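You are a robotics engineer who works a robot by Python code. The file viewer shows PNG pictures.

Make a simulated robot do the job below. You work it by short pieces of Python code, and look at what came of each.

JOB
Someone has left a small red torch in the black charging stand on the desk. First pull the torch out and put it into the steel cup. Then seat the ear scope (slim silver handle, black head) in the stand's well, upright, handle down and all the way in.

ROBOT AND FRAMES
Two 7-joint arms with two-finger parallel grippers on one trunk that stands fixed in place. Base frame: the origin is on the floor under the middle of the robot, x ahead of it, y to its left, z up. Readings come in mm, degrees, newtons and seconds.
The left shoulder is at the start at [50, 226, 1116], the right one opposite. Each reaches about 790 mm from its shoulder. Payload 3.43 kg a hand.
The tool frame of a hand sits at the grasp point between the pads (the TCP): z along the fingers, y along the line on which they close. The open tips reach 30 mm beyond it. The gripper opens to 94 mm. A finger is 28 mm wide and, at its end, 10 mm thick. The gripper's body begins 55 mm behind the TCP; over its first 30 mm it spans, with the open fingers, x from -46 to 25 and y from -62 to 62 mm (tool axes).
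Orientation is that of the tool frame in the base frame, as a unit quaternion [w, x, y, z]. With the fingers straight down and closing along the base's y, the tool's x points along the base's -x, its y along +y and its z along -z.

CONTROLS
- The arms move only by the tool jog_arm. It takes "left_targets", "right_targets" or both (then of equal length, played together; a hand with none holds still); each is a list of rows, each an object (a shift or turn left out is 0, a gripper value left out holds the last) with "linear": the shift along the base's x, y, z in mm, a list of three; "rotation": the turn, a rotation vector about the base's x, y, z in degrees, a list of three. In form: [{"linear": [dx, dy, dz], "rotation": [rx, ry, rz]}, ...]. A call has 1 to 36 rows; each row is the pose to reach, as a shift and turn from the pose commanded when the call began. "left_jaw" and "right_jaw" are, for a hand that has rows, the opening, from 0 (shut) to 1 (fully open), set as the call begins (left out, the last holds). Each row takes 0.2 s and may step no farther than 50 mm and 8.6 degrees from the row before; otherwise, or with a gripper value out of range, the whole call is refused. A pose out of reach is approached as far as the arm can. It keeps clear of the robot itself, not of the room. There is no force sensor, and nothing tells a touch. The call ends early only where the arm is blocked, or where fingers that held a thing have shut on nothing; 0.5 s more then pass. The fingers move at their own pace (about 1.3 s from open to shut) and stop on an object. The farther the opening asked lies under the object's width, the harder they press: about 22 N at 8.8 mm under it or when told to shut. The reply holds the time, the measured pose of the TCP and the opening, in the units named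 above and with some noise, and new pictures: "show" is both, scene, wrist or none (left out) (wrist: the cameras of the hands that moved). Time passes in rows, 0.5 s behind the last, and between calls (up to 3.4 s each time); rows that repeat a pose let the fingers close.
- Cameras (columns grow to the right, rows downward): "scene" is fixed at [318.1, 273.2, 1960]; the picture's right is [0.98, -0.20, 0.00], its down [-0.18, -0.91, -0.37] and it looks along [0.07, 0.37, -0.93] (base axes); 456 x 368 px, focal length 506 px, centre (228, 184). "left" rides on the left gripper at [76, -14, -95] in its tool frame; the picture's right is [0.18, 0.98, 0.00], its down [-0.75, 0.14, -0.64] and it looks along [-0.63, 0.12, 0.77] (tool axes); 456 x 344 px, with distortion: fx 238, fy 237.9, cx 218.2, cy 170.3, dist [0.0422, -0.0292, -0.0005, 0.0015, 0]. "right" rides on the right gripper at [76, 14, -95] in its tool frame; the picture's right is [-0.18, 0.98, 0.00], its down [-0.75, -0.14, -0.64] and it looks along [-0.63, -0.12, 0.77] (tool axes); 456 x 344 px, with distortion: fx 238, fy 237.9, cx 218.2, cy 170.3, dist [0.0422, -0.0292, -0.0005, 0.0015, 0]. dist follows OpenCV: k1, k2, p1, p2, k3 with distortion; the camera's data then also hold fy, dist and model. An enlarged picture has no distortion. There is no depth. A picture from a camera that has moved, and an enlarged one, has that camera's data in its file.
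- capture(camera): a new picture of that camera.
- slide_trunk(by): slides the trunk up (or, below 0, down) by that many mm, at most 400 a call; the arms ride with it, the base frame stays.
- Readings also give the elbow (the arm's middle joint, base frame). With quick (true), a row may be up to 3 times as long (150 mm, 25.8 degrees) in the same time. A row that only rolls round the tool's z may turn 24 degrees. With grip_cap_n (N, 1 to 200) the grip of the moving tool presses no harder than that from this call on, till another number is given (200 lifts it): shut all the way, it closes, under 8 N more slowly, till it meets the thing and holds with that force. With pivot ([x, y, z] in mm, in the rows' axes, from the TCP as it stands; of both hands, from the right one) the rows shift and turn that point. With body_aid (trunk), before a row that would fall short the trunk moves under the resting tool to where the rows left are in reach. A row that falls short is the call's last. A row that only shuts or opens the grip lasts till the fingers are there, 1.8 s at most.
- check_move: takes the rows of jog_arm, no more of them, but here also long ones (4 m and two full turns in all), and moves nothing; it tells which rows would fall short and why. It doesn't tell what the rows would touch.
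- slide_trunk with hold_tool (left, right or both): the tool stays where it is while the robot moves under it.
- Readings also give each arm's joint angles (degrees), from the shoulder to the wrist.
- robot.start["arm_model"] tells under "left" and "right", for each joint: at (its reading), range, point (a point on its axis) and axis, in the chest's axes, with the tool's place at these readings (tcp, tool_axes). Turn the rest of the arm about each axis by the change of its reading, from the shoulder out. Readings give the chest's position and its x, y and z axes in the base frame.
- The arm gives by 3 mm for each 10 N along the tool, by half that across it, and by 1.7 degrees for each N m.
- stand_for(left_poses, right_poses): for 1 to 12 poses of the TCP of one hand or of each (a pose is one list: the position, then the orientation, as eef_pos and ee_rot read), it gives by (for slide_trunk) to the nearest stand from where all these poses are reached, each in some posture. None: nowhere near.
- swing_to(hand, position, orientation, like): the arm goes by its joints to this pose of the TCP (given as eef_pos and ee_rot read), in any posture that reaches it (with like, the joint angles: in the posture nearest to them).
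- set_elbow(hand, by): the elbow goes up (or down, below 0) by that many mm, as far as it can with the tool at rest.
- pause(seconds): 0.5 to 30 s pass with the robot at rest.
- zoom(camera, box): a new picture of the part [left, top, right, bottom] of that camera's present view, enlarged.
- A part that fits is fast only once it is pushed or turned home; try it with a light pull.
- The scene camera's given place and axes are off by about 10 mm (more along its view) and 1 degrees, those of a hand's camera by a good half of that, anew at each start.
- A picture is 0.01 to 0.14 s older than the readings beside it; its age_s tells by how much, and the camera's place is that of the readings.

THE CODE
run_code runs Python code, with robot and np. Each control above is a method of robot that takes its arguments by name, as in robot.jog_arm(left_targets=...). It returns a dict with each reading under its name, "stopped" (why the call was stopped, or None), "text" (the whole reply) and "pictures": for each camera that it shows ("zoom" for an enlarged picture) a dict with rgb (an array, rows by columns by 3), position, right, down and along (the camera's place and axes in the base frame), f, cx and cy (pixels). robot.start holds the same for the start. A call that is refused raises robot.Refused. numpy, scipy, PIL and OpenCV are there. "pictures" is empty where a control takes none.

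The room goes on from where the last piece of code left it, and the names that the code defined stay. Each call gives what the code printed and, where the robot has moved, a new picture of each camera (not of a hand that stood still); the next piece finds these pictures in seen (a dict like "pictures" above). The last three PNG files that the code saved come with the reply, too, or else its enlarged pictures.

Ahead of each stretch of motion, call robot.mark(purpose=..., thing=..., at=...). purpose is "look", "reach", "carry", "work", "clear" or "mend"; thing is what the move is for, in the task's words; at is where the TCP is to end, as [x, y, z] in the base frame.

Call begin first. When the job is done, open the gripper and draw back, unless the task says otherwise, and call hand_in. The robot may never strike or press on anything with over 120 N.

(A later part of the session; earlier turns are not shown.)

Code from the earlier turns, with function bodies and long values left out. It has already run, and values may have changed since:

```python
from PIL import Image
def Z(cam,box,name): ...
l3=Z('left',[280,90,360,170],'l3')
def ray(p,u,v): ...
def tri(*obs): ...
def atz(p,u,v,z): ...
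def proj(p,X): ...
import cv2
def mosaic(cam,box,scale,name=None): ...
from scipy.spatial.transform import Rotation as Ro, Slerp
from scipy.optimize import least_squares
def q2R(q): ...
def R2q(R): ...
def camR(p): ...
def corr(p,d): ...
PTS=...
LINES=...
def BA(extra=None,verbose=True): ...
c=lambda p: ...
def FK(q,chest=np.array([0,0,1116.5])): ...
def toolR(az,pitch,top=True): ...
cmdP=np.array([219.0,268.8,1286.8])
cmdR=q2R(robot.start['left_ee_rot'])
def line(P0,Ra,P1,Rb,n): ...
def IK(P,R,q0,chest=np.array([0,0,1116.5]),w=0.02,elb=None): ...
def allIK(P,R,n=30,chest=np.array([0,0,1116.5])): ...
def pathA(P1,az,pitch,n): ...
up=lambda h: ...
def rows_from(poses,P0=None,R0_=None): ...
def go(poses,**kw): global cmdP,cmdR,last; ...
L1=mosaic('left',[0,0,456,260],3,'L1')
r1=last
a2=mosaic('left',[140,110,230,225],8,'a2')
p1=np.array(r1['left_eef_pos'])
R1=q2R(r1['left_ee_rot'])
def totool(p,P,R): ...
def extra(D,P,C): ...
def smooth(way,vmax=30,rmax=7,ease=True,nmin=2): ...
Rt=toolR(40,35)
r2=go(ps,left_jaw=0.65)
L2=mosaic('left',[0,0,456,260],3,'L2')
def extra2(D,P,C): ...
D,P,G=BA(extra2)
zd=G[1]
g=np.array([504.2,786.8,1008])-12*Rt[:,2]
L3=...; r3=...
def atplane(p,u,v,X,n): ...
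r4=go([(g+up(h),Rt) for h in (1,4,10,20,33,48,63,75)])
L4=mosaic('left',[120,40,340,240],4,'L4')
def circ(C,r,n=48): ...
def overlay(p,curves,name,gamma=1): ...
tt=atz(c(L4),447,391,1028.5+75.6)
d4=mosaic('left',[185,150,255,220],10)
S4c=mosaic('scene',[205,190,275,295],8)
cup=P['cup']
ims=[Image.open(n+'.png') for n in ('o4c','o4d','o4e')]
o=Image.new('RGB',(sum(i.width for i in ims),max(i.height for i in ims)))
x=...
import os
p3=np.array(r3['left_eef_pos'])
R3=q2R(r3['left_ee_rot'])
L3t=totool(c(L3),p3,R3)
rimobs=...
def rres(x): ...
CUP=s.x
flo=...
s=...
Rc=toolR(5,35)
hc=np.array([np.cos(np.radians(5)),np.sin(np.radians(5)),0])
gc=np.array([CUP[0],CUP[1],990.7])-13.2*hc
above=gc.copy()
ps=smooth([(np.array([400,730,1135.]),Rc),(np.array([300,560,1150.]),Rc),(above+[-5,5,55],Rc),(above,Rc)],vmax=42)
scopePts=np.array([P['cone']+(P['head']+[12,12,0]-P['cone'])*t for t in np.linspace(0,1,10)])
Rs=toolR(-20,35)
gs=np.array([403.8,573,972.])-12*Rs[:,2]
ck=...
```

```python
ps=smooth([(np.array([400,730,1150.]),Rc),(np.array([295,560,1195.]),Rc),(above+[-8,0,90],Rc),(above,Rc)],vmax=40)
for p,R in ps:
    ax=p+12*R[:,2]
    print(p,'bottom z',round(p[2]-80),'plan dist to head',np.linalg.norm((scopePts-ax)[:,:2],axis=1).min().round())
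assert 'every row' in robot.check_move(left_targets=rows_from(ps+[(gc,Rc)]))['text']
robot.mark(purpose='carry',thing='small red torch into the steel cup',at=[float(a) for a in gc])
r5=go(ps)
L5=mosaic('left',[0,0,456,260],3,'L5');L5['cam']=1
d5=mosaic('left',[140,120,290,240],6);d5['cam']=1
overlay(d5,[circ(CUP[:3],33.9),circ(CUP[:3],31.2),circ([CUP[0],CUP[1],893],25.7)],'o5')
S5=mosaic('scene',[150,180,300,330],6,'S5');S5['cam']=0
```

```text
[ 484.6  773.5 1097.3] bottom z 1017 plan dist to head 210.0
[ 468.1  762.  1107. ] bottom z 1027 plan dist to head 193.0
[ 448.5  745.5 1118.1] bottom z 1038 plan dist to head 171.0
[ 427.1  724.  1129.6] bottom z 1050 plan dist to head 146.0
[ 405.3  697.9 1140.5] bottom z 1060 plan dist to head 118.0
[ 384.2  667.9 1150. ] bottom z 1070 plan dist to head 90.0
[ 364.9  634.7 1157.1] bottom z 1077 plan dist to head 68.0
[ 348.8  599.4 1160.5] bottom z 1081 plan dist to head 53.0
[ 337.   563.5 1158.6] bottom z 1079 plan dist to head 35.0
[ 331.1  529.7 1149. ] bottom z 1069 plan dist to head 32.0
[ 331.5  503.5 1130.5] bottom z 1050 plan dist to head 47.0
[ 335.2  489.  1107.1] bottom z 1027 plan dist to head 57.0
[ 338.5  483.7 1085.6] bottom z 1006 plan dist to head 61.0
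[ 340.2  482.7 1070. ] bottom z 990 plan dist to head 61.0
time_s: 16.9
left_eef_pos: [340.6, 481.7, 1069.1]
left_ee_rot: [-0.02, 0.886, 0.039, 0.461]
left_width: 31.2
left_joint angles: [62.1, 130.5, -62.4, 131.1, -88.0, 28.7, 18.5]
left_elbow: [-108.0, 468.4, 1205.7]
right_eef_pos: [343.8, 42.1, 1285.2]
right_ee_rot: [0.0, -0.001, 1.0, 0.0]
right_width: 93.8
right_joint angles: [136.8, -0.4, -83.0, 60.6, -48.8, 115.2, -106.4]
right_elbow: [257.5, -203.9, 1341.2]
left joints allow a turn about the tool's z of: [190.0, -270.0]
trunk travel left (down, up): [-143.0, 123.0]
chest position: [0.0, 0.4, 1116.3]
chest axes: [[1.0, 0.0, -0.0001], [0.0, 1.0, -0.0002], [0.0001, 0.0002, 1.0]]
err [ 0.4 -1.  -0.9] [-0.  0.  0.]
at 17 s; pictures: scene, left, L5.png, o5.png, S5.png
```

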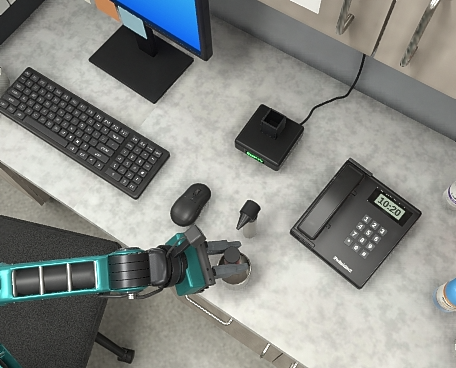

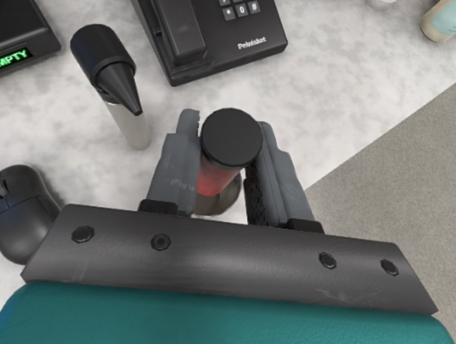

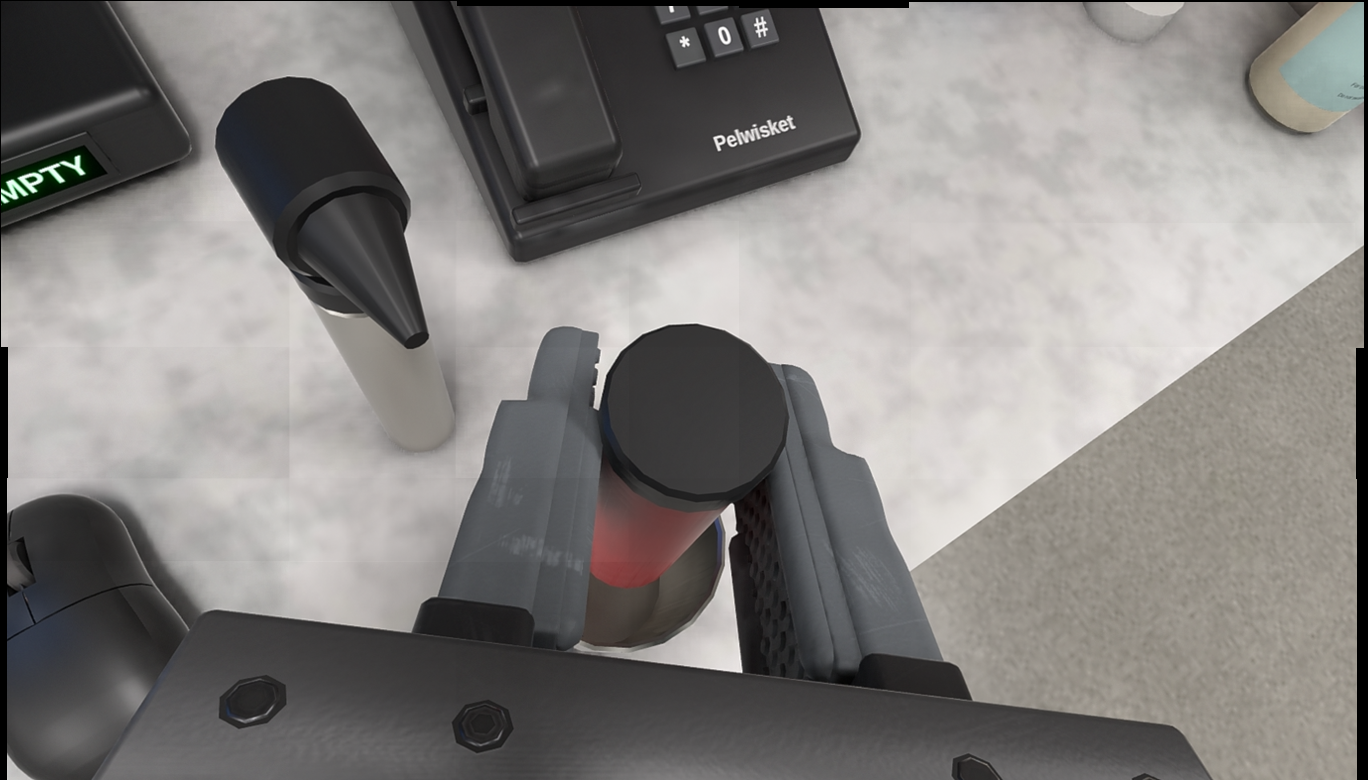

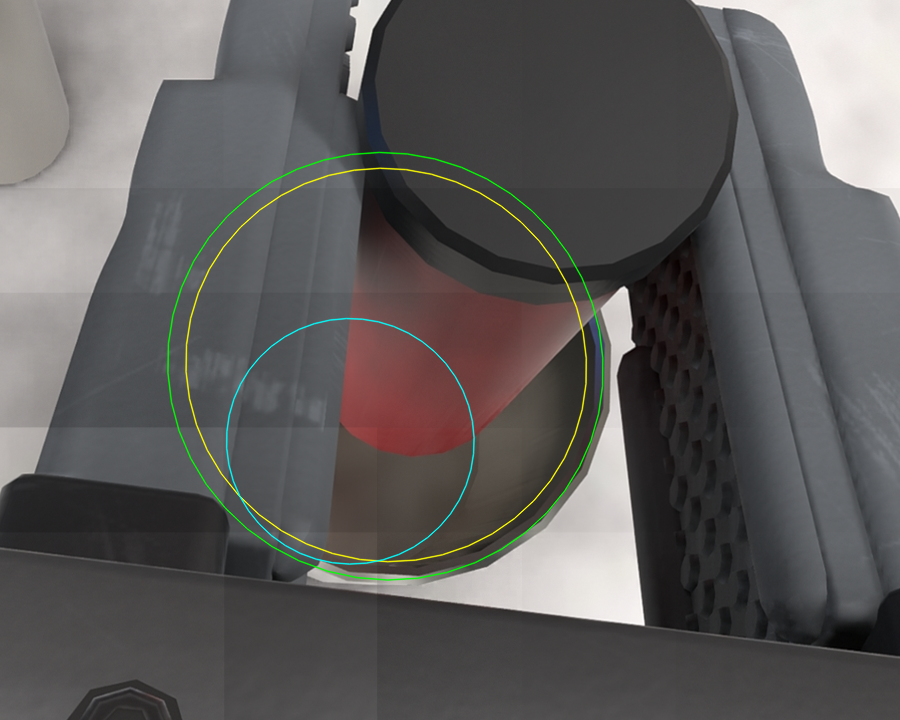

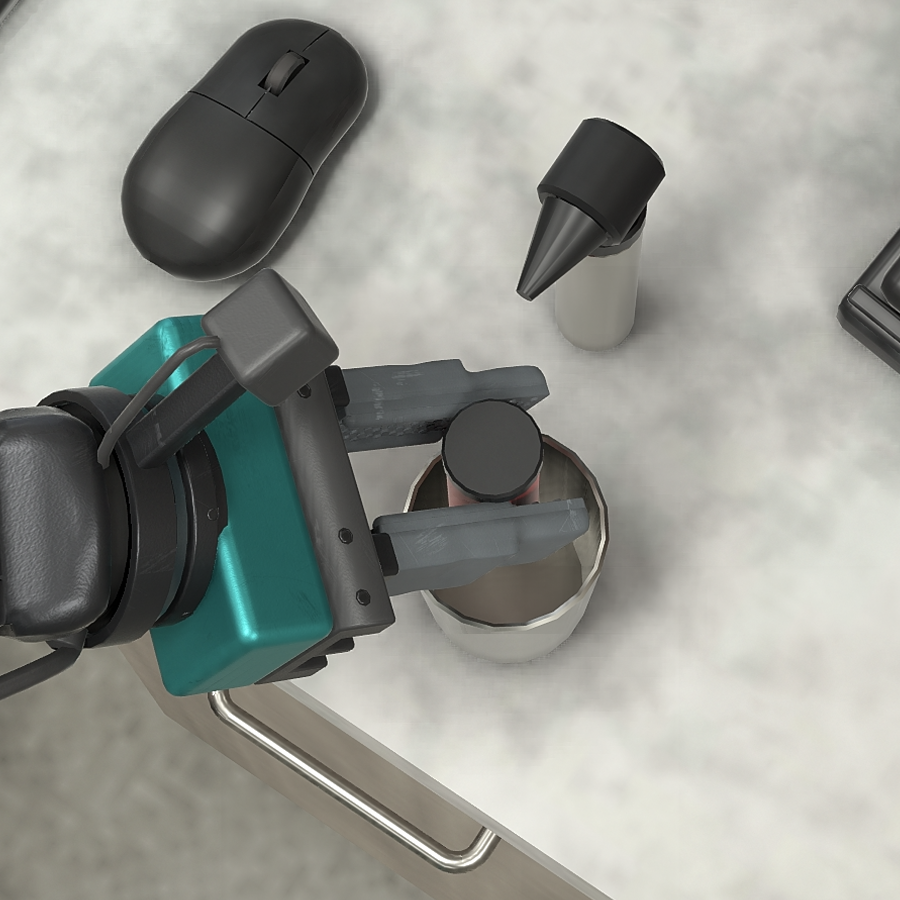

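```python
PTS['k*'].append((L5,685,44));PTS['k0'].append((L5,724,36));PTS['k#'].append((L5,761,27));PTS['cone'].append((L5,416,340))
LINES['front']+=[(L5,912,571),(L5,1362,247)]
p5=np.array(r5['left_eef_pos']);R5=q2R(r5['left_ee_rot'])
def extra3(D,P,C):
    r=extra2(D,P,C)
    for k,uv in (('sc2',(305,391)),('sc3',(346,536)),('sc4',(363,597))):
        X=p5+R5@(R1.T@(P[k]-p1));r+=list((proj(C(S5),X)-uv)/3)
    return r
PTS['wFR']+=[(L3,499,626),(L4,420,671)]
D,P,G=BA(extra3);zd=G[1]
W=(P['wBL']+P['wFL']+P['wBR']+P['wFR'])/4;print('well',W)
rimobs.append((d5,[(610,340),(610,400),(592,460),(562,510),(520,550),(468,575),(410,586),(350,582)]))
s=least_squares(rres,[353,485,968,34]);print(s.x,np.abs(s.fun).max());CUP=s.x
e5=mosaic('left',[60,15,170,160],6);e5['cam']=1
SC=np.array([403.8,573,zd])
overlay(e5,[circ(SC+up(h),14.5) for h in (0,85,115,125)],'o5s')
S5w=mosaic('scene',[245,95,305,145],12);S5w['cam']=0
overlay(S5w,[[P[k] for k in ('wFL','wFR','wBR','wBL','wFL')]],'o5w',0.5)
```

```text
cost 26.502755972899813 229 102
[[ 0.97  9.17  2.69  0.21 -1.18  0.53]
 [-3.76  2.36 -3.38  0.17  0.06 -0.24]
 [-1.42 -0.75 -0.44 -0.06 -0.26  0.02]]
[[1.81 1.83 2.41 0.1  0.11 0.11]
 [0.36 0.72 1.7  0.08 0.05 0.07]
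 [3.11 2.81 3.97 0.23 0.28 0.24]]
[  44.99  890.65  519.11 1136.48  435.96  323.93]
k# [620.7 466.9 930.4] [1.3 0.6 1.9]
k0 [608.  482.9 931.2] [1.3 0.6 1.9]
k* [597.  499.6 930.8] [1.5 0.6 2.1]
k3 [667.6 502.1 945.4] [1.6 0.9 2.2]
k1 [643.  534.4 945.4] [1.9 1.  2.8]
k9 [636.1 478.9 935.6] [1.5 0.8 2.3]
torch [ 503.4  786.4 1030.1] [1.  0.8 2.1]
wFL [474.7 786.3 983.1] [0.7 0.7 1.7]
wFR [503.2 757.5 983.4] [0.7 0.5 1.7]
wBR [531.1 785.7 983.2] [0.9 0.9 1.7]
wFLb [474.9 786.3 934.9] [0.7 0.7 1.9]
wFRb [503.  757.6 936. ] [0.7 0.6 2. ]
EMPTY [450.7 734.3 916.2] [1.2 2.1 3.3]
cup [351.9 484.5 969.8] [1.2 1.3 3.1]
wheel [308.9 676.8 920.9] [1.  2.1 3.3]
end [236.3 791.3 914.5] [1.4 4.2 6.2]
plus [207.4 766.1 910.7] [2.6 6.6 9.6]
cone [ 370.2  539.8 1039.2] [0.9 0.6 2.8]
head [ 402.5  572.  1039.8] [1.7 2.3 6.8]
lcd [694.6 547.3 956.5] [2.2 1.1 3.1]
sc2 [ 319.6  480.2 1261.4] [0.5 0.5 1.8]
sc3 [ 347.5  447.  1261.4] [0.5 0.4 1.8]
sc4 [ 359.   433.3 1261.5] [0.6 0.5 1.8]
tipL [ 357.4  545.8 1199.2] [0.5 0.7 1.7]
tipR [ 418.4  472.4 1199.4] [0.8 0.5 1.7]
wBL [502.6 814.5 982.7] [0.8 0.8 1.8]
well [502.9 786.  983.1]
[352.2 482.9 974.5  34. ] 1.2785911245133263
at 17 s; pictures: o5s.png, o5w.png
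```

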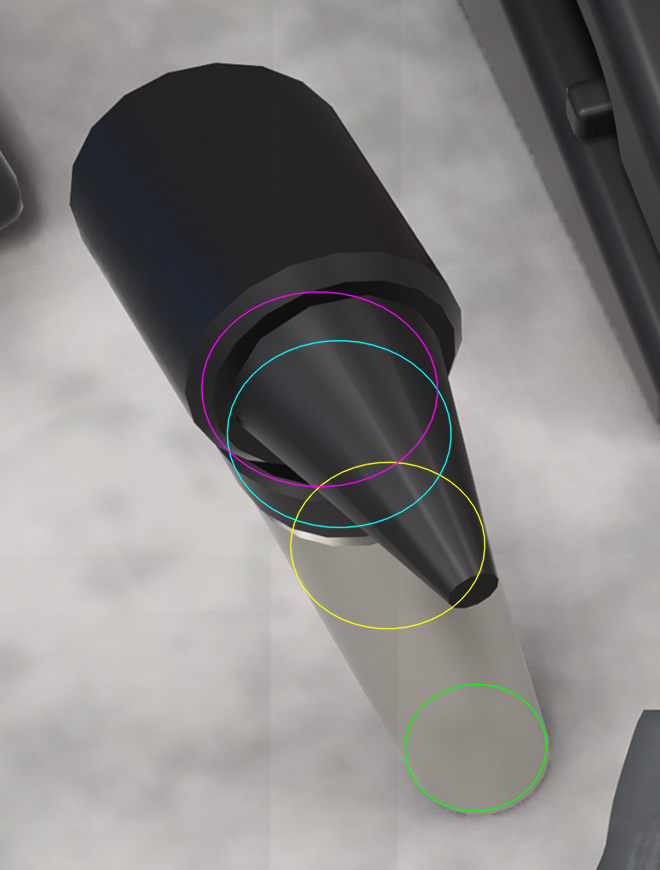

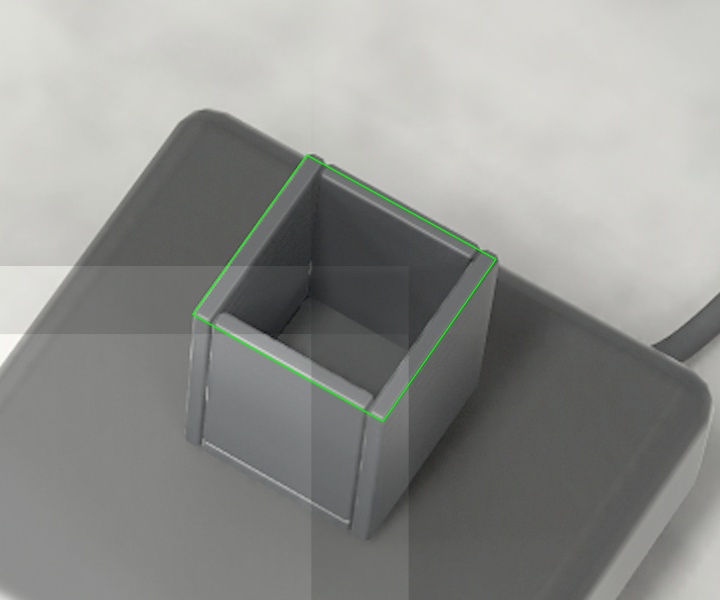

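```python
gc=np.array([CUP[0],CUP[1]+0.3,994.0])-13.2*hc
robot.mark(purpose='carry',thing='small red torch into the steel cup',at=[float(a) for a in gc])
r6=go(smooth([(gc+up(40),Rc),(gc,Rc)],vmax=18))
d6=mosaic('left',[130,90,320,240],5);d6['cam']=1
overlay(d6,[circ(CUP[:3],33.9),circ(CUP[:3],31.2),circ([CUP[0],CUP[1],896],25.7)],'o6')
S6=mosaic('scene',[185,225,275,305],8);S6['cam']=0
overlay(S6,[circ(CUP[:3],33.9)],'S6')
```

```text
time_s: 18.4
left_eef_pos: [339.3, 481.7, 993.8]
left_ee_rot: [-0.021, 0.886, 0.04, 0.461]
left_width: 31.2
left_joint angles: [64.6, 126.4, -79.6, 132.6, -115.1, 20.5, 34.7]
left_elbow: [-97.4, 483.3, 1189.6]
right_eef_pos: [343.8, 41.9, 1285.3]
right_ee_rot: [0.0, -0.001, 1.0, 0.0]
right_width: 93.8
right_joint angles: [136.8, -0.4, -83.0, 60.6, -48.8, 115.2, -106.4]
right_elbow: [257.5, -203.9, 1341.2]
left joints allow a turn about the tool's z of: [260.0, -160.0]
trunk travel left (down, up): [-143.0, 123.0]
chest position: [-0.1, 0.2, 1116.3]
chest axes: [[1.0, 0.0, 0.0], [0.0, 1.0, -0.0001], [0.0, 0.0001, 1.0]]
err [ 0.3 -0.3 -0.2] [0.  0.  0.2]
at 18 s; pictures: scene, left, o6.png, S6.png
```

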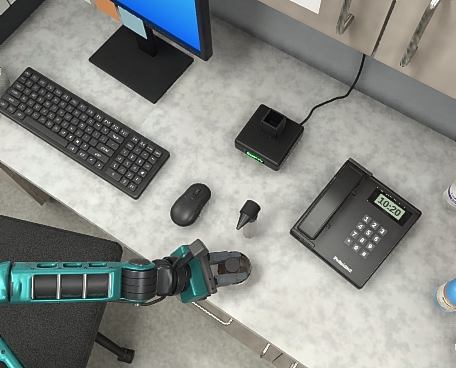

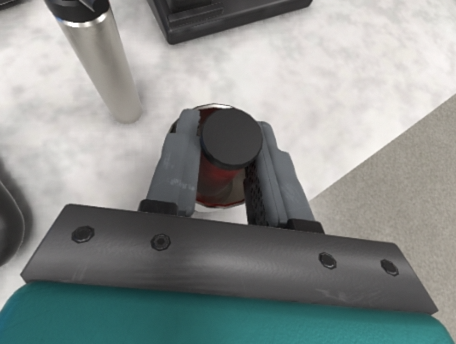

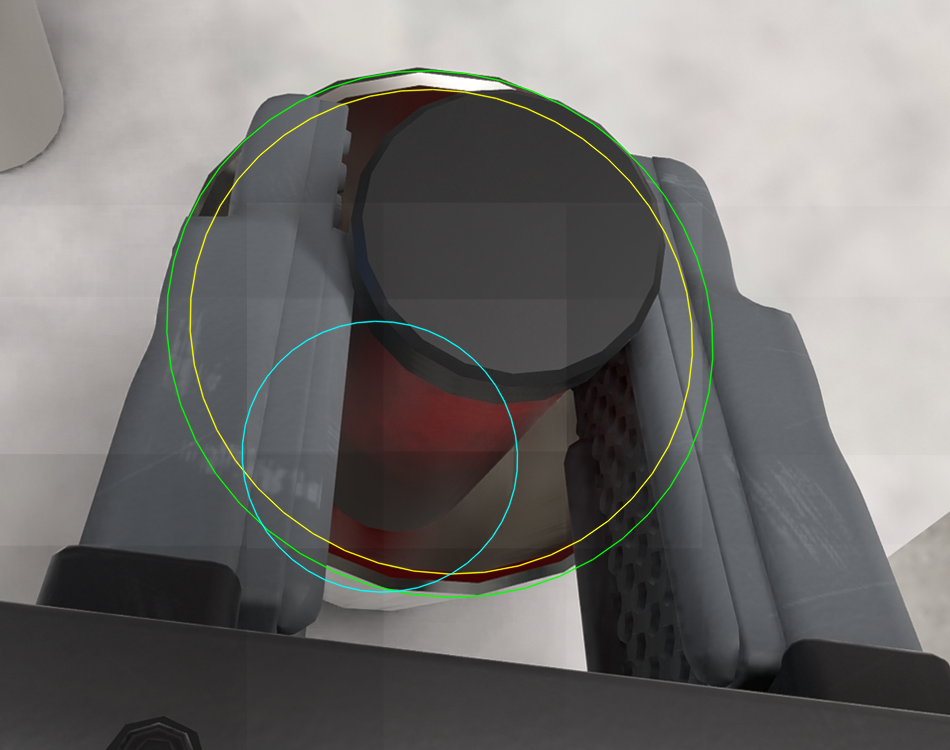

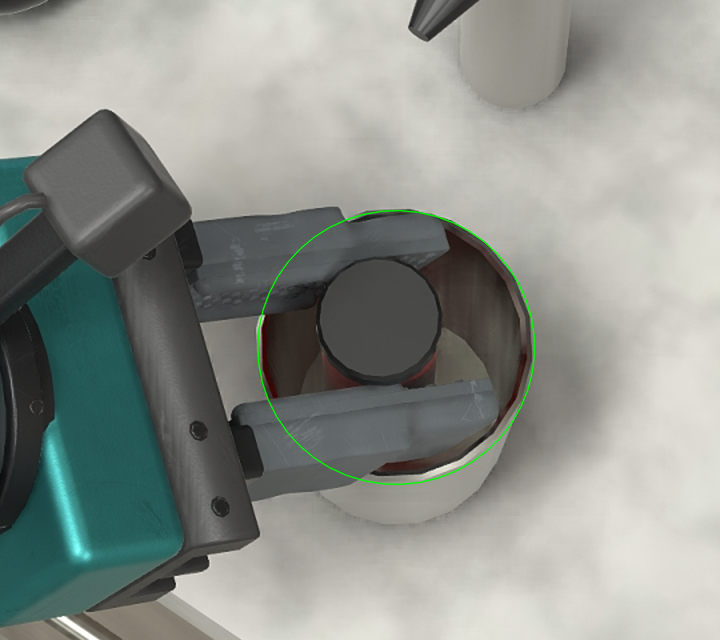

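```python
e6=mosaic('left',[40,0,160,135],6,'e6');e6['cam']=1
robot.mark(purpose='clear',thing='small red torch',at=[float(a) for a in gc-55*Rc[:,2]+up(20)])
r7=go([(gc,Rc)],left_jaw=35/94)
d7=mosaic('left',[130,90,320,240],4,'d7');d7['cam']=1
S7=mosaic('scene',[185,225,275,305],6);S7['cam']=0
overlay(S7,[circ(CUP[:3],33.9)],'S7')
```

```text
time_s: 19.1
left_eef_pos: [339.3, 481.8, 994.0]
left_ee_rot: [-0.021, 0.886, 0.04, 0.461]
left_width: 35.3
left_joint angles: [64.6, 126.4, -79.5, 132.6, -115.1, 20.5, 34.7]
left_elbow: [-97.4, 483.3, 1189.6]
right_eef_pos: [343.7, 41.9, 1285.3]
right_ee_rot: [0.0, -0.001, 1.0, 0.0]
right_width: 93.8
right_joint angles: [136.8, -0.4, -83.0, 60.6, -48.8, 115.2, -106.4]
right_elbow: [257.5, -203.9, 1341.2]
left joints allow a turn about the tool's z of: [260.0, -160.0]
trunk travel left (down, up): [-143.0, 123.0]
chest position: [-0.1, 0.2, 1116.3]
chest axes: [[1.0, 0.0, 0.0], [0.0, 1.0, 0.0], [0.0, 0.0, 1.0]]
err [ 0.3 -0.2  0. ] [0.  0.  0.2]
at 20 s; pictures: scene, left, e6.png, d7.png, S7.png
```

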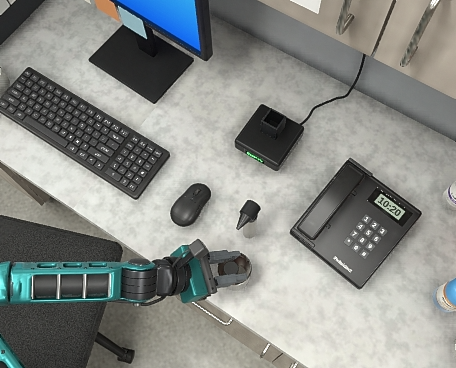

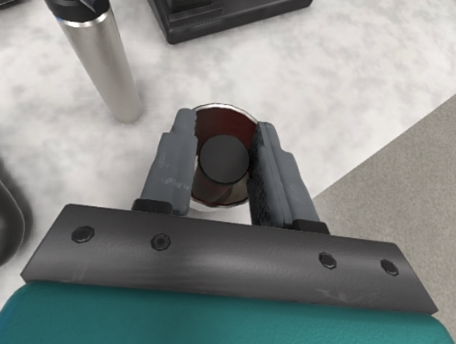

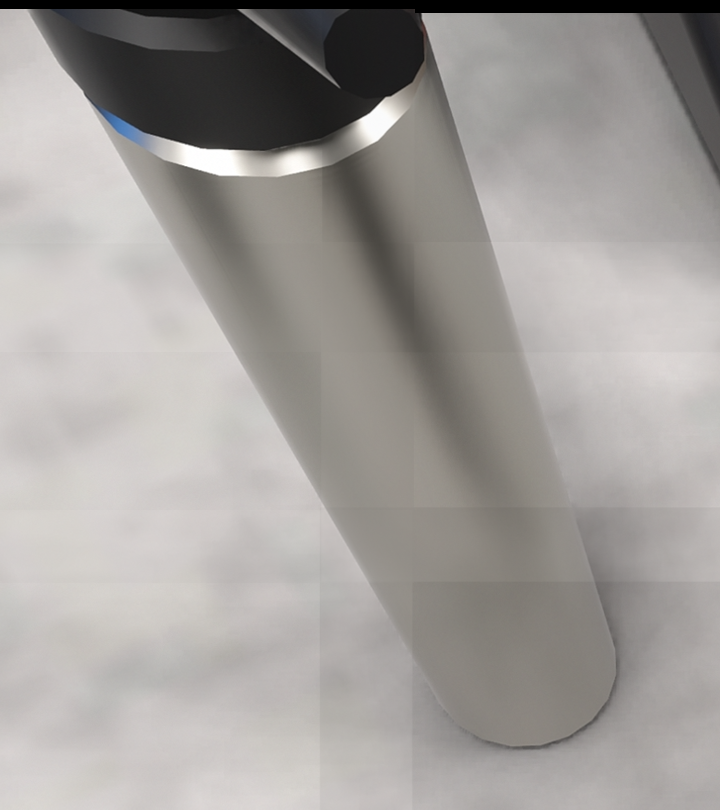

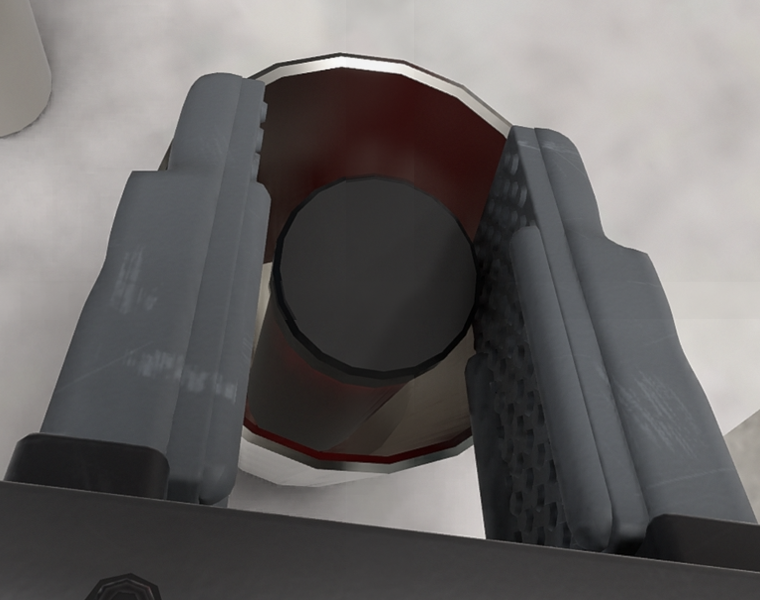

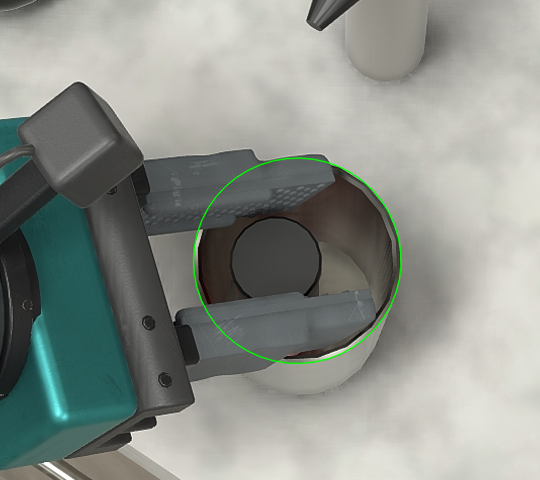

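```python
def linedist(p,u,v,X,ax):
    o,d=ray(p,u,v);n=np.cross(d,ax);n/=np.linalg.norm(n);return abs((X-o)@n)
sil=[(e6,[(100,110),(200,285),(320,495),(430,690),(430,50),(491,240),(612,650)]),(e5,[(270,520),(400,752),(500,590),(545,725)]),(S5,[(555,305),(636,310)]),(a2,[(370,440),(378,320),(240,440)])]
ez=np.array([0,0,1.])
s=least_squares(lambda x:[linedist(c(p),u,v,np.array([x[0],x[1],0]),ez)-x[2] for p,uv in sil for u,v in uv],[403,572,14.5]);print(s.x,s.fun)
SCx=s.x
def zcyl(p,u,v,xy,r):
    o,d=ray(p,u,v);a=d[:2]@d[:2];b=2*d[:2]@(o[:2]-xy);cc=(o[:2]-xy)@(o[:2]-xy)-r*r
    t=(-b-np.sqrt(b*b-4*a*cc))/2/a;return o[2]+t*d[2]
print('bottom z',zcyl(c(e6),545,744,SCx[:2],SCx[2]),'handle top z',zcyl(c(e6),290,175,SCx[:2],SCx[2]))
print('torch top',tri((c(d7),378,274),(c(S7),276,261)),np.linalg.norm(atz(c(d7),274,266,991)-atz(c(d7),479,282,991)))
cdir=np.r_[P['cone'][:2]-SCx[:2],0];print('cone len',np.linalg.norm(cdir));cdir/=np.linalg.norm(cdir)
side=np.cross(ez,cdir);H=np.r_[SCx[:2],P['cone'][2]]
def ring(t,r): 
    a=np.linspace(0,2*np.pi,33);return H+t*cdir+r*(np.cos(a)[:,None]*side+np.sin(a)[:,None]*ez)
overlay(e5,[ring(-15,17),ring(14,17),ring(16,13),ring(46.5,2.8)],'o5s',0.7)
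obs={'head':np.vstack([ring(t,17.5) for t in np.linspace(-16,16,9)]+[ring(t,13-(t-16)/3) for t in np.linspace(16,47,12)]),
 'handle':np.vstack([circ([*SCx[:2],z],14.8) for z in np.arange(890,1022,4)]),
 'cup':np.vstack([circ([*CUP[:2],z],34) for z in np.arange(895,976,4)]),
 'torch':np.vstack([circ([349,482,z],15.2) for z in np.arange(960,995,3)])}
def boxes(w):
    h=w/2;B={'body':([-46,-66,-130],[26,66,-55]),'cam':([20,-38,-125],[102,10,-76]),'wrist':([-58,-58,-230],[58,58,-130])}
    for sgn,n in ((1,'R'),(-1,'L')):
        for nm,t,z0,z1 in (('tip',10.5,2,31),('fin',16,-55,2)):
            y=sorted([sgn*h,sgn*(h+t)]);B[nm+n]=([-14.5,y[0],z0],[14.5,y[1],z1])
    return B
def clear(p,R,w,obs):
    out={}
    for k,X in obs.items():
        Y=(X-p)@R;best=(1e9,'')
        for n,(a,b) in boxes(w).items():
            d=np.linalg.norm(np.maximum(np.maximum(np.array(a)-Y,Y-np.array(b)),0),axis=1).min()
            best=min(best,(round(float(d),1),n))
        out[k]=best
    return out
for az in (5,-5,-10,-15,-20,-30):
  for hz in (972,980):
    R=toolR(az,35);p=np.r_[SCx[:2],hz]-12*R[:,2];print(az,hz,clear(p,R,62,obs),clear(p,R,30,obs)['head'])
```

```text
[402.7 572.   14.3] [-0.2 -0.1  0.   0.4 -0.3  0.  -0.5 -0.6 -0.2 -0.3  0.5  0.3  0.3  0.4
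 -0.2  0.3]
bottom z 892.0281669774829 handle top z 1003.1007746356322
torch top (array([345.2, 480.8, 987.7]), [0.2, 0.2]) 28.11646061771651
cone len 45.74027969758848
5 972 {'head': (5.9, 'body'), 'handle': (16.2, 'finL'), 'cup': (0.0, 'body'), 'torch': (4.7, 'body')} (5.9, 'body')
5 980 {'head': (2.2, 'body'), 'handle': (16.2, 'finL'), 'cup': (5.7, 'body'), 'torch': (6.6, 'body')} (2.2, 'body')
-5 972 {'head': (9.9, 'body'), 'handle': (16.2, 'finL'), 'cup': (10.6, 'body'), 'torch': (19.0, 'body')} (9.9, 'body')
-5 980 {'head': (7.6, 'body'), 'handle': (16.2, 'finL'), 'cup': (14.5, 'body'), 'torch': (21.9, 'body')} (7.6, 'body')
-10 972 {'head': (12.6, 'body'), 'handle': (16.2, 'finL'), 'cup': (15.7, 'finR'), 'torch': (26.1, 'body')} (12.6, 'body')
-10 980 {'head': (10.7, 'body'), 'handle': (16.2, 'finL'), 'cup': (17.1, 'finR'), 'torch': (29.3, 'body')} (10.7, 'body')
-15 972 {'head': (15.6, 'body'), 'handle': (16.2, 'finL'), 'cup': (18.2, 'finR'), 'torch': (33.1, 'body')} (15.6, 'body')
-15 980 {'head': (14.1, 'body'), 'handle': (16.2, 'finL'), 'cup': (18.5, 'finR'), 'torch': (36.5, 'body')} (13.6, 'finR')
-20 972 {'head': (18.1, 'body'), 'handle': (16.2, 'finL'), 'cup': (20.1, 'finR'), 'torch': (39.9, 'body')} (18.1, 'body')
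-20 980 {'head': (17.3, 'body'), 'handle': (16.2, 'finL'), 'cup': (20.1, 'finR'), 'torch': (40.8, 'finR')} (13.8, 'finR')
-30 972 {'head': (19.6, 'body'), 'handle': (16.2, 'finL'), 'cup': (22.4, 'finR'), 'torch': (42.6, 'finR')} (19.6, 'body')
-30 980 {'head': (18.9, 'body'), 'handle': (16.2, 'finL'), 'cup': (23.6, 'finR'), 'torch': (42.6, 'finR')} (14.4, 'finR')
at 20 s; pictures: o5s.png
```

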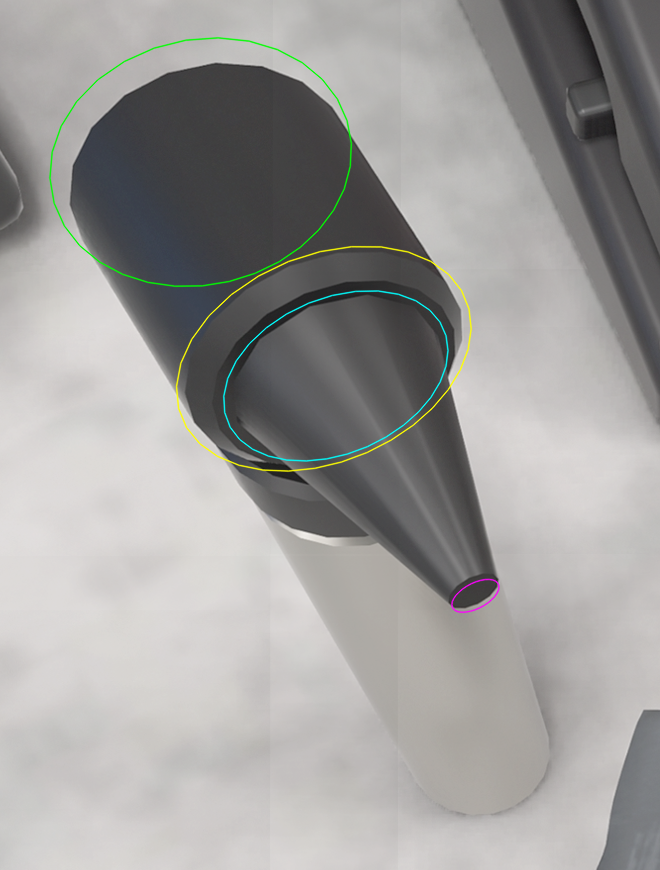

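```python
obs['torch']=np.vstack([circ([346,481,z],15.2) for z in np.arange(960,993,3)])
Rs=toolR(-15,35);hs=np.array([np.cos(np.radians(-15)),np.sin(np.radians(-15)),0])
gs=np.r_[SCx[:2],976]-12*Rs[:,2]
back=gc-28*hc+up(38)
pA=smooth([(gc+up(18)-4*hc,Rc),(back,Rc)],vmax=20)
for p,R in pA: print(p,clear(p,R,35.3,obs))
sv=cmdP,cmdR;cmdP,cmdR=back,Rc
pres=gs-55*hs+up(18)
pB=smooth([(np.array([285,500,1045.]),Rs),(pres-60*hs+up(20),Rs),(pres,Rs)],vmax=28)
cmdP,cmdR=sv
for p,R in pB+line(pres,Rs,gs,Rs,5): print(p,clear(p,R,60,obs))
print(robot.check_move(left_targets=rows_from(pA+pB+[(gs,Rs),(gs+up(120),Rs),(g+up(70),Rt),(g,Rt)]))['text'])
```

```text
[ 335.9  481.8 1002.8] {'head': (41.8, 'finL'), 'handle': (54.4, 'tipL'), 'cup': (5.5, 'tipL'), 'torch': (0.8, 'tipR')}
[ 328.   481.1 1015.1] {'head': (39.2, 'tipL'), 'handle': (59.3, 'tipL'), 'cup': (11.5, 'tipL'), 'torch': (0.8, 'tipR')}
[ 318.1  480.2 1025.8] {'head': (38.0, 'tipL'), 'handle': (66.3, 'tipL'), 'cup': (21.2, 'tipR'), 'torch': (7.5, 'tipR')}
[ 311.1  479.6 1032. ] {'head': (40.6, 'tipL'), 'handle': (71.9, 'tipL'), 'cup': (27.3, 'tipR'), 'torch': (15.2, 'tipR')}
[ 304.   488.  1034.8] {'head': (35.2, 'tipL'), 'handle': (65.4, 'tipL'), 'cup': (30.4, 'tipR'), 'torch': (22.5, 'tipR')}
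[ 297.3  504.4 1035.6] {'head': (38.3, 'tipL'), 'handle': (63.5, 'tipL'), 'cup': (31.2, 'tipR'), 'torch': (22.9, 'tipR')}
[ 293.6  525.9 1033.3] {'head': (43.2, 'tipL'), 'handle': (60.4, 'tipL'), 'cup': (30.0, 'tipR'), 'torch': (25.6, 'tipR')}
[ 294.3  549.5 1028.3] {'head': (50.6, 'tipL'), 'handle': (57.7, 'tipL'), 'cup': (29.1, 'tipR'), 'torch': (31.5, 'tipR')}
[ 300.8  571.5 1020.9] {'head': (44.3, 'tipR'), 'handle': (53.9, 'tipL'), 'cup': (31.7, 'tipR'), 'torch': (40.4, 'tipR')}
[ 313.9  586.4 1012.1] {'head': (42.0, 'tipR'), 'handle': (47.5, 'tipL'), 'cup': (33.6, 'tipR'), 'torch': (46.9, 'tipR')}
[ 329.5  590.4 1004.8] {'head': (40.0, 'tipR'), 'handle': (36.2, 'tipR'), 'cup': (30.8, 'tipR'), 'torch': (48.0, 'tipR')}
[ 340.1  588.8 1000.9] {'head': (37.6, 'tipR'), 'handle': (28.4, 'tipL'), 'cup': (27.3, 'tipR'), 'torch': (47.0, 'tipR')}
[350.7 586.  997.3] {'head': (34.3, 'tipR'), 'handle': (21.4, 'tipL'), 'cup': (25.0, 'tipR'), 'torch': (45.4, 'finR')}
[361.3 583.1 993.7] {'head': (30.9, 'finR'), 'handle': (16.7, 'tipL'), 'cup': (24.7, 'tipR'), 'torch': (42.3, 'finR')}
[371.9 580.3 990.1] {'head': (27.5, 'finR'), 'handle': (15.2, 'tipL'), 'cup': (20.9, 'finR'), 'torch': (41.4, 'finR')}
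[382.6 577.4 986.5] {'head': (24.2, 'finR'), 'handle': (15.2, 'tipL'), 'cup': (19.2, 'finR'), 'torch': (41.4, 'finR')}
[393.2 574.6 982.9] {'head': (14.4, 'body'), 'handle': (15.2, 'finL'), 'cup': (19.3, 'finR'), 'torch': (35.6, 'body')}
every row is in reach
at 20 s; pictures: scene
```

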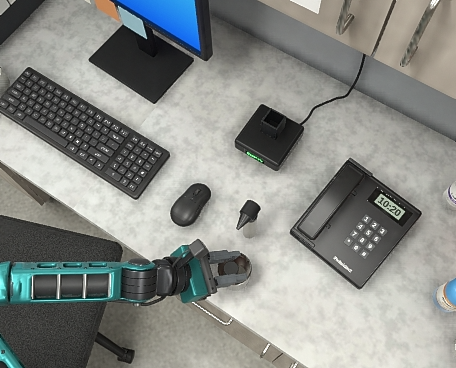

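```python
robot.mark(purpose='clear',thing='small red torch',at=[float(a) for a in back])
r=go(pA)
assert r['stopped'] is None
pB=smooth([(np.array([298,505,1040.]),Rs),(pres-48*hs+up(16),Rs),(pres,Rs)],vmax=28)
print([min(v[0] for v in clear(p,R,60,obs).values()) for p,R in pB])
robot.mark(purpose='reach',thing='ear scope',at=[float(a) for a in gs])
r8=go(pB,left_jaw=60/94)
L8=mosaic('left',[100,0,400,240],4);L8['cam']=1
overlay(L8,[circ([*SCx[:2],z],14.3) for z in (891,1003)]+[circ(CUP[:3],33.9)],'o8')
S8=mosaic('scene',[140,150,290,300],6,'S8');S8['cam']=0
```

```text
time_s: 20.8
left_eef_pos: [311.6, 480.3, 1031.8]
left_ee_rot: [-0.02, 0.886, 0.039, 0.461]
left_width: 35.2
left_joint angles: [58.8, 136.6, -71.5, 135.4, -91.7, 17.4, 17.4]
left_elbow: [-126.3, 448.2, 1231.4]
right_eef_pos: [343.8, 42.0, 1285.2]
right_ee_rot: [0.0, -0.001, 1.0, 0.0]
right_width: 93.8
right_joint angles: [136.8, -0.5, -83.0, 60.5, -48.8, 115.2, -106.4]
right_elbow: [257.5, -203.9, 1341.2]
left joints allow a turn about the tool's z of: [260.0, -150.0]
trunk travel left (down, up): [-143.0, 123.0]
chest position: [0.0, 0.2, 1116.3]
chest axes: [[1.0, 0.0, -0.0001], [0.0, 1.0, 0.0], [0.0001, 0.0, 1.0]]
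err [ 0.5  0.7 -0.2] [-0.  0.  0.]
[18.7, 16.5, 18.5, 23.1, 28.9, 30.4, 27.3]
time_s: 22.7
left_eef_pos: [338.7, 587.2, 999.4]
left_ee_rot: [0.06, 0.88, -0.115, 0.457]
left_width: 60.5
left_joint angles: [89.8, 118.6, -91.1, 97.4, -49.1, 47.6, -53.0]
left_elbow: [-77.5, 501.8, 1114.7]
right_eef_pos: [343.7, 41.8, 1285.3]
right_ee_rot: [0.0, -0.001, 1.0, 0.0]
right_width: 93.8
right_joint angles: [136.8, -0.4, -83.0, 60.6, -48.8, 115.2, -106.4]
right_elbow: [257.5, -203.9, 1341.2]
left joints allow a turn about the tool's z of: [130.0, -300.0]
trunk travel left (down, up): [-143.0, 123.0]
chest position: [-0.1, 0.2, 1116.3]
chest axes: [[1.0, 0.0, 0.0], [0.0, 1.0, 0.0], [0.0, 0.0, 1.0]]
err [-1.4 -1.6 -1.5] [0.  0.1 0.1]
at 23 s; pictures: scene, left, o8.png, S8.png
```

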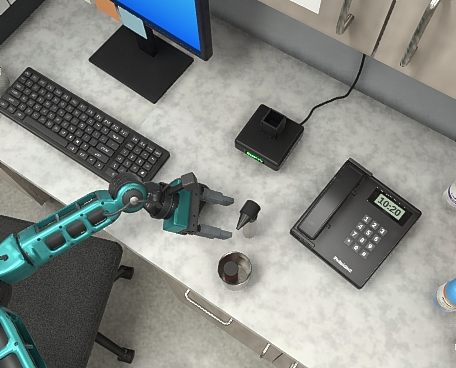

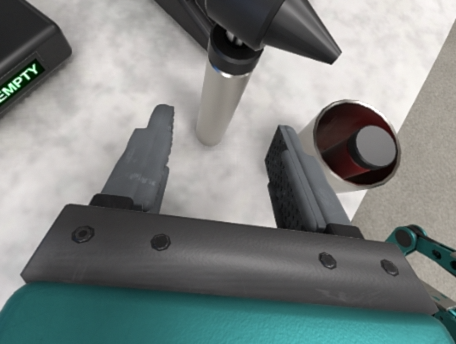

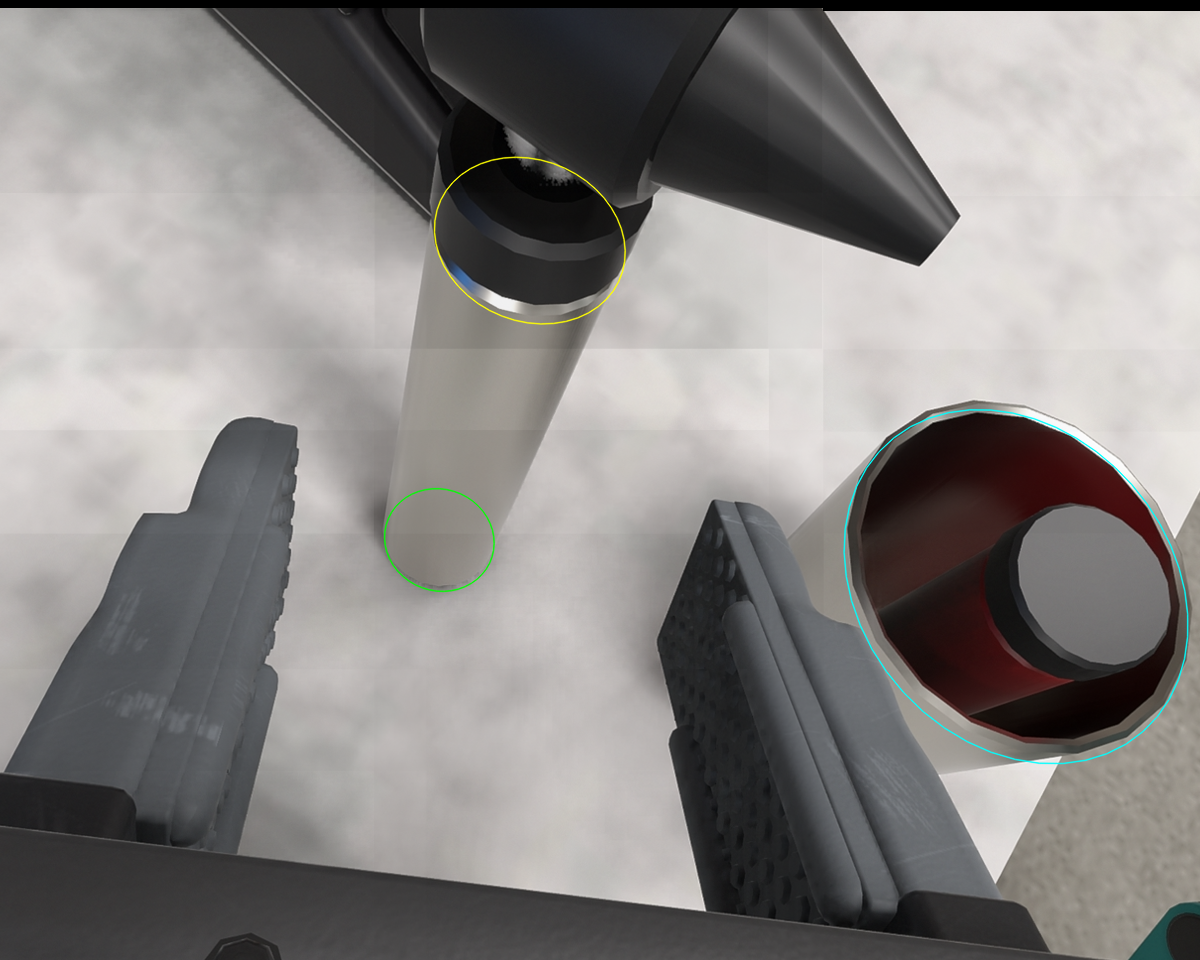

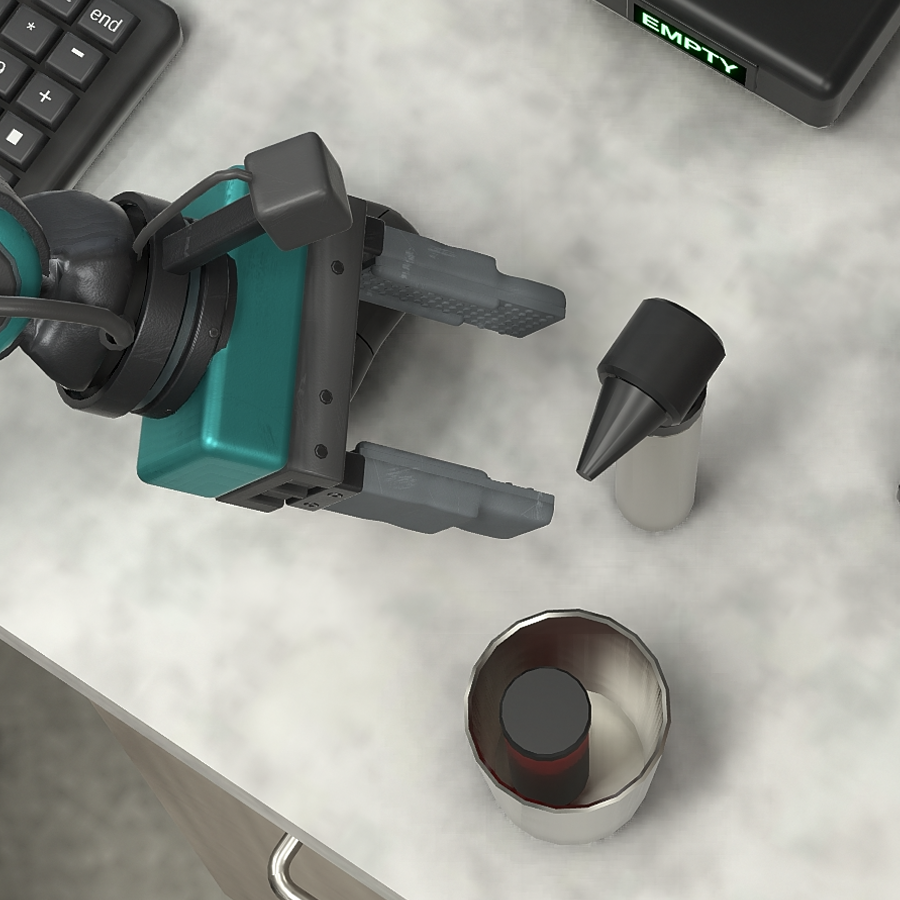

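```python
gs2=gs+np.array([1.3,0.6,0.7])
robot.mark(purpose='reach',thing='ear scope',at=[float(a) for a in gs2])
r9=go(smooth([(gs2,Rs)],vmax=16))
p9=np.array(r9['left_eef_pos']);R9=q2R(r9['left_ee_rot'])
print('handle in tool',R9.T@(np.r_[SCx[:2]+0.8*hs[:2],976]-p9))
L9=mosaic('left',[110,20,400,240],4);L9['cam']=1
overlay(L9,[circ([*SCx[:2]+0.8*hs[:2],z],14.3) for z in (891,1003)],'o9')
```

```text
time_s: 24.1
left_eef_pos: [392.9, 575.1, 983.7]
left_ee_rot: [0.058, 0.88, -0.112, 0.458]
left_width: 60.5
left_joint angles: [87.4, 109.7, -92.6, 94.3, -50.5, 40.9, -49.9]
left_elbow: [-32.7, 516.4, 1119.3]
right_eef_pos: [343.7, 41.9, 1285.3]
right_ee_rot: [0.0, -0.001, 1.0, 0.0]
right_width: 93.8
right_joint angles: [136.8, -0.4, -83.0, 60.6, -48.8, 115.2, -106.4]
right_elbow: [257.5, -203.9, 1341.2]
left joints allow a turn about the tool's z of: [130.0, -300.0]
trunk travel left (down, up): [-143.0, 123.0]
chest position: [-0.1, 0.2, 1116.3]
chest axes: [[1.0, 0.0, 0.0], [0.0, 1.0, 0.0], [0.0, 0.0, 1.0]]
err [-1.6 -0.1  0.1] [0.  0.  0.5]
handle in tool [ 0.   0.5 13.5]
at 24 s; pictures: scene, left, o9.png
```

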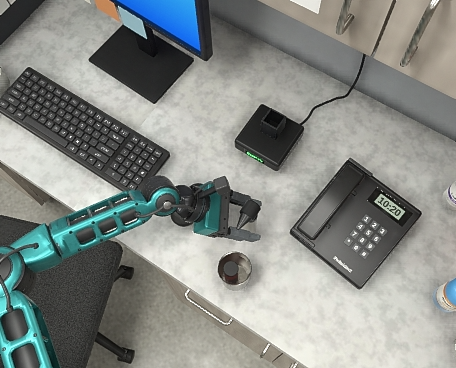

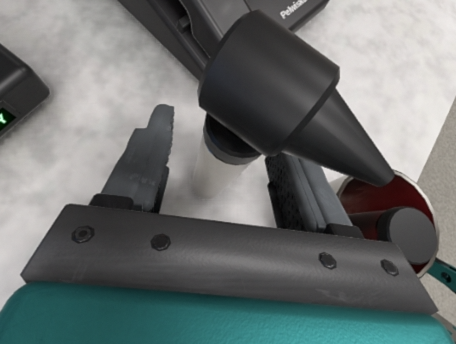

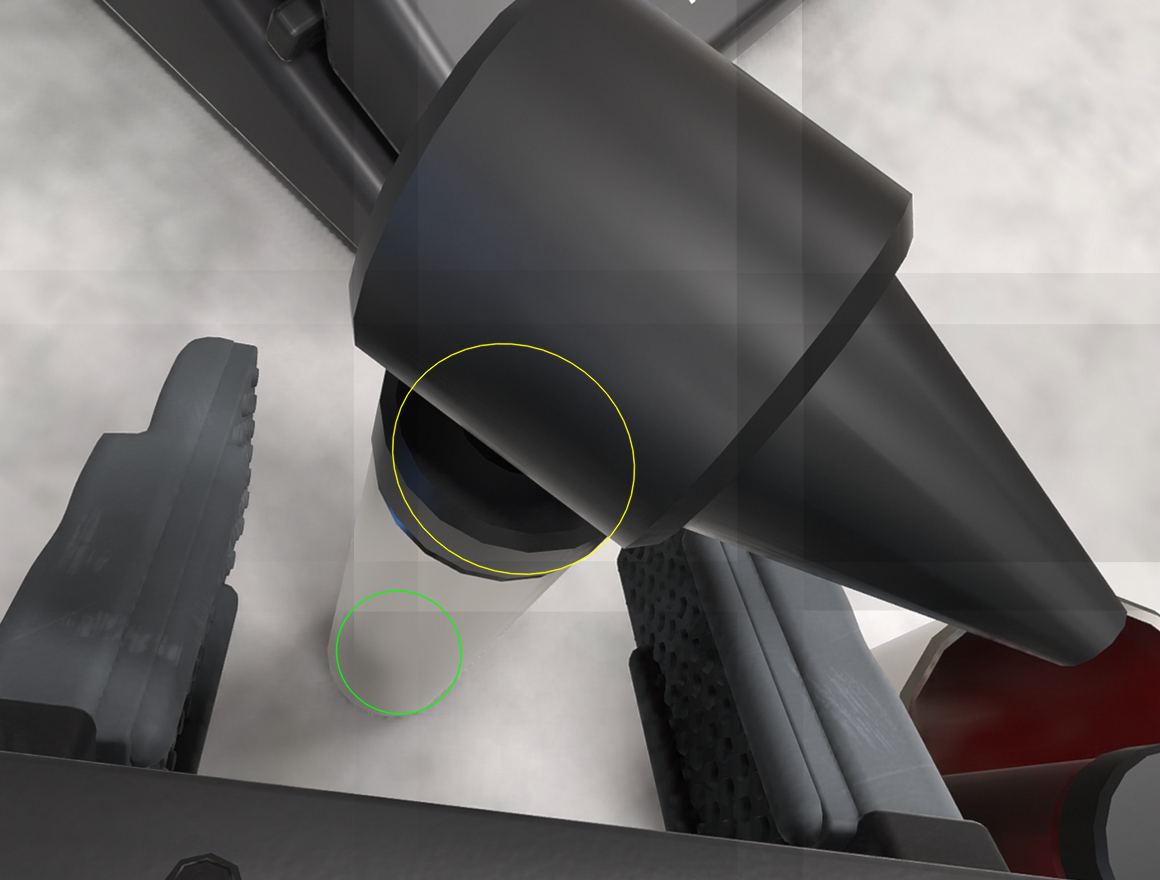

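```python
pairs=[(L1,r1),(L2,r2),(L3,r3),(L4,r4),(L5,r5),(d6,r6),(d7,r7),(L8,r8),(L9,r9)]
tl=[totool(p,np.array(r['left_eef_pos']),q2R(r['left_ee_rot'])) for p,r in pairs]
with np.printoptions(precision=3):
    for t in tl: print(t['position'],t['along'],t['right'])
CT={k:np.median([t[k] for t in tl],0) for k in ('position','right','down','along')}
CT['position']=np.array([76,-14,-95.])
def intool(p):
    q=dict(p);q.update(CT);return corr(q,D[1])
def toolpose(p):
    R=camR(p)@camR(CT).T;return np.array(p['position'])-R@CT['position'],R
print('pose from picture',toolpose(L9)[0],np.degrees(Ro.from_matrix(toolpose(L9)[1]@Rs.T).as_rotvec()),p9)
upT=Rs.T@ez
print('torch top in tool',atplane(intool(L3),447,391,upT*(1030.1-1014.3),upT))
sl9=[(373,440),(352,540),(330,650),(570,570),(520,620),(465,680)]
s=least_squares(lambda x:[linedist(intool(L9),u,v,np.array([0,x[0],x[1]]),upT)-14.5 for u,v in sl9],[0,13]);print(s.x,s.fun)
```

```text
[ 76.857 -13.685 -94.372] [-0.631  0.119  0.766] [ 0.184  0.983 -0.001]
[ 75.552 -13.129 -94.318] [-0.632  0.12   0.766] [ 0.182  0.983 -0.003]
[ 76.046 -12.906 -94.139] [-0.63   0.119  0.768] [ 0.184  0.983 -0.001]
[ 75.77  -12.112 -93.774] [-0.632  0.119  0.766] [ 0.184  0.983 -0.001]
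[ 76.199 -13.21  -95.495] [-0.63   0.119  0.767] [ 0.186  0.983 -0.   ]
[ 76.061 -13.031 -93.061] [-0.632  0.118  0.766] [0.184 0.983 0.   ]
[ 76.056 -12.931 -93.068] [-0.632  0.118  0.766] [0.184 0.983 0.001]
[ 77.97  -13.581 -93.408] [-0.629  0.118  0.768] [ 0.184  0.983 -0.001]
[ 76.924 -16.006 -93.225] [-0.63   0.121  0.767] [ 0.183  0.983 -0.004]
pose from picture [395.4 576.3 983.5] [-0.1 -0.1  0.3] [392.9 575.1 983.7]
torch top in tool [17.5 -0.2 -2.5]
[0.7 8.9] [ 0.4  0.2 -0.6 -0.4 -0.3  0.7]
at 24 s; pictures: none, as the robot has not moved
```

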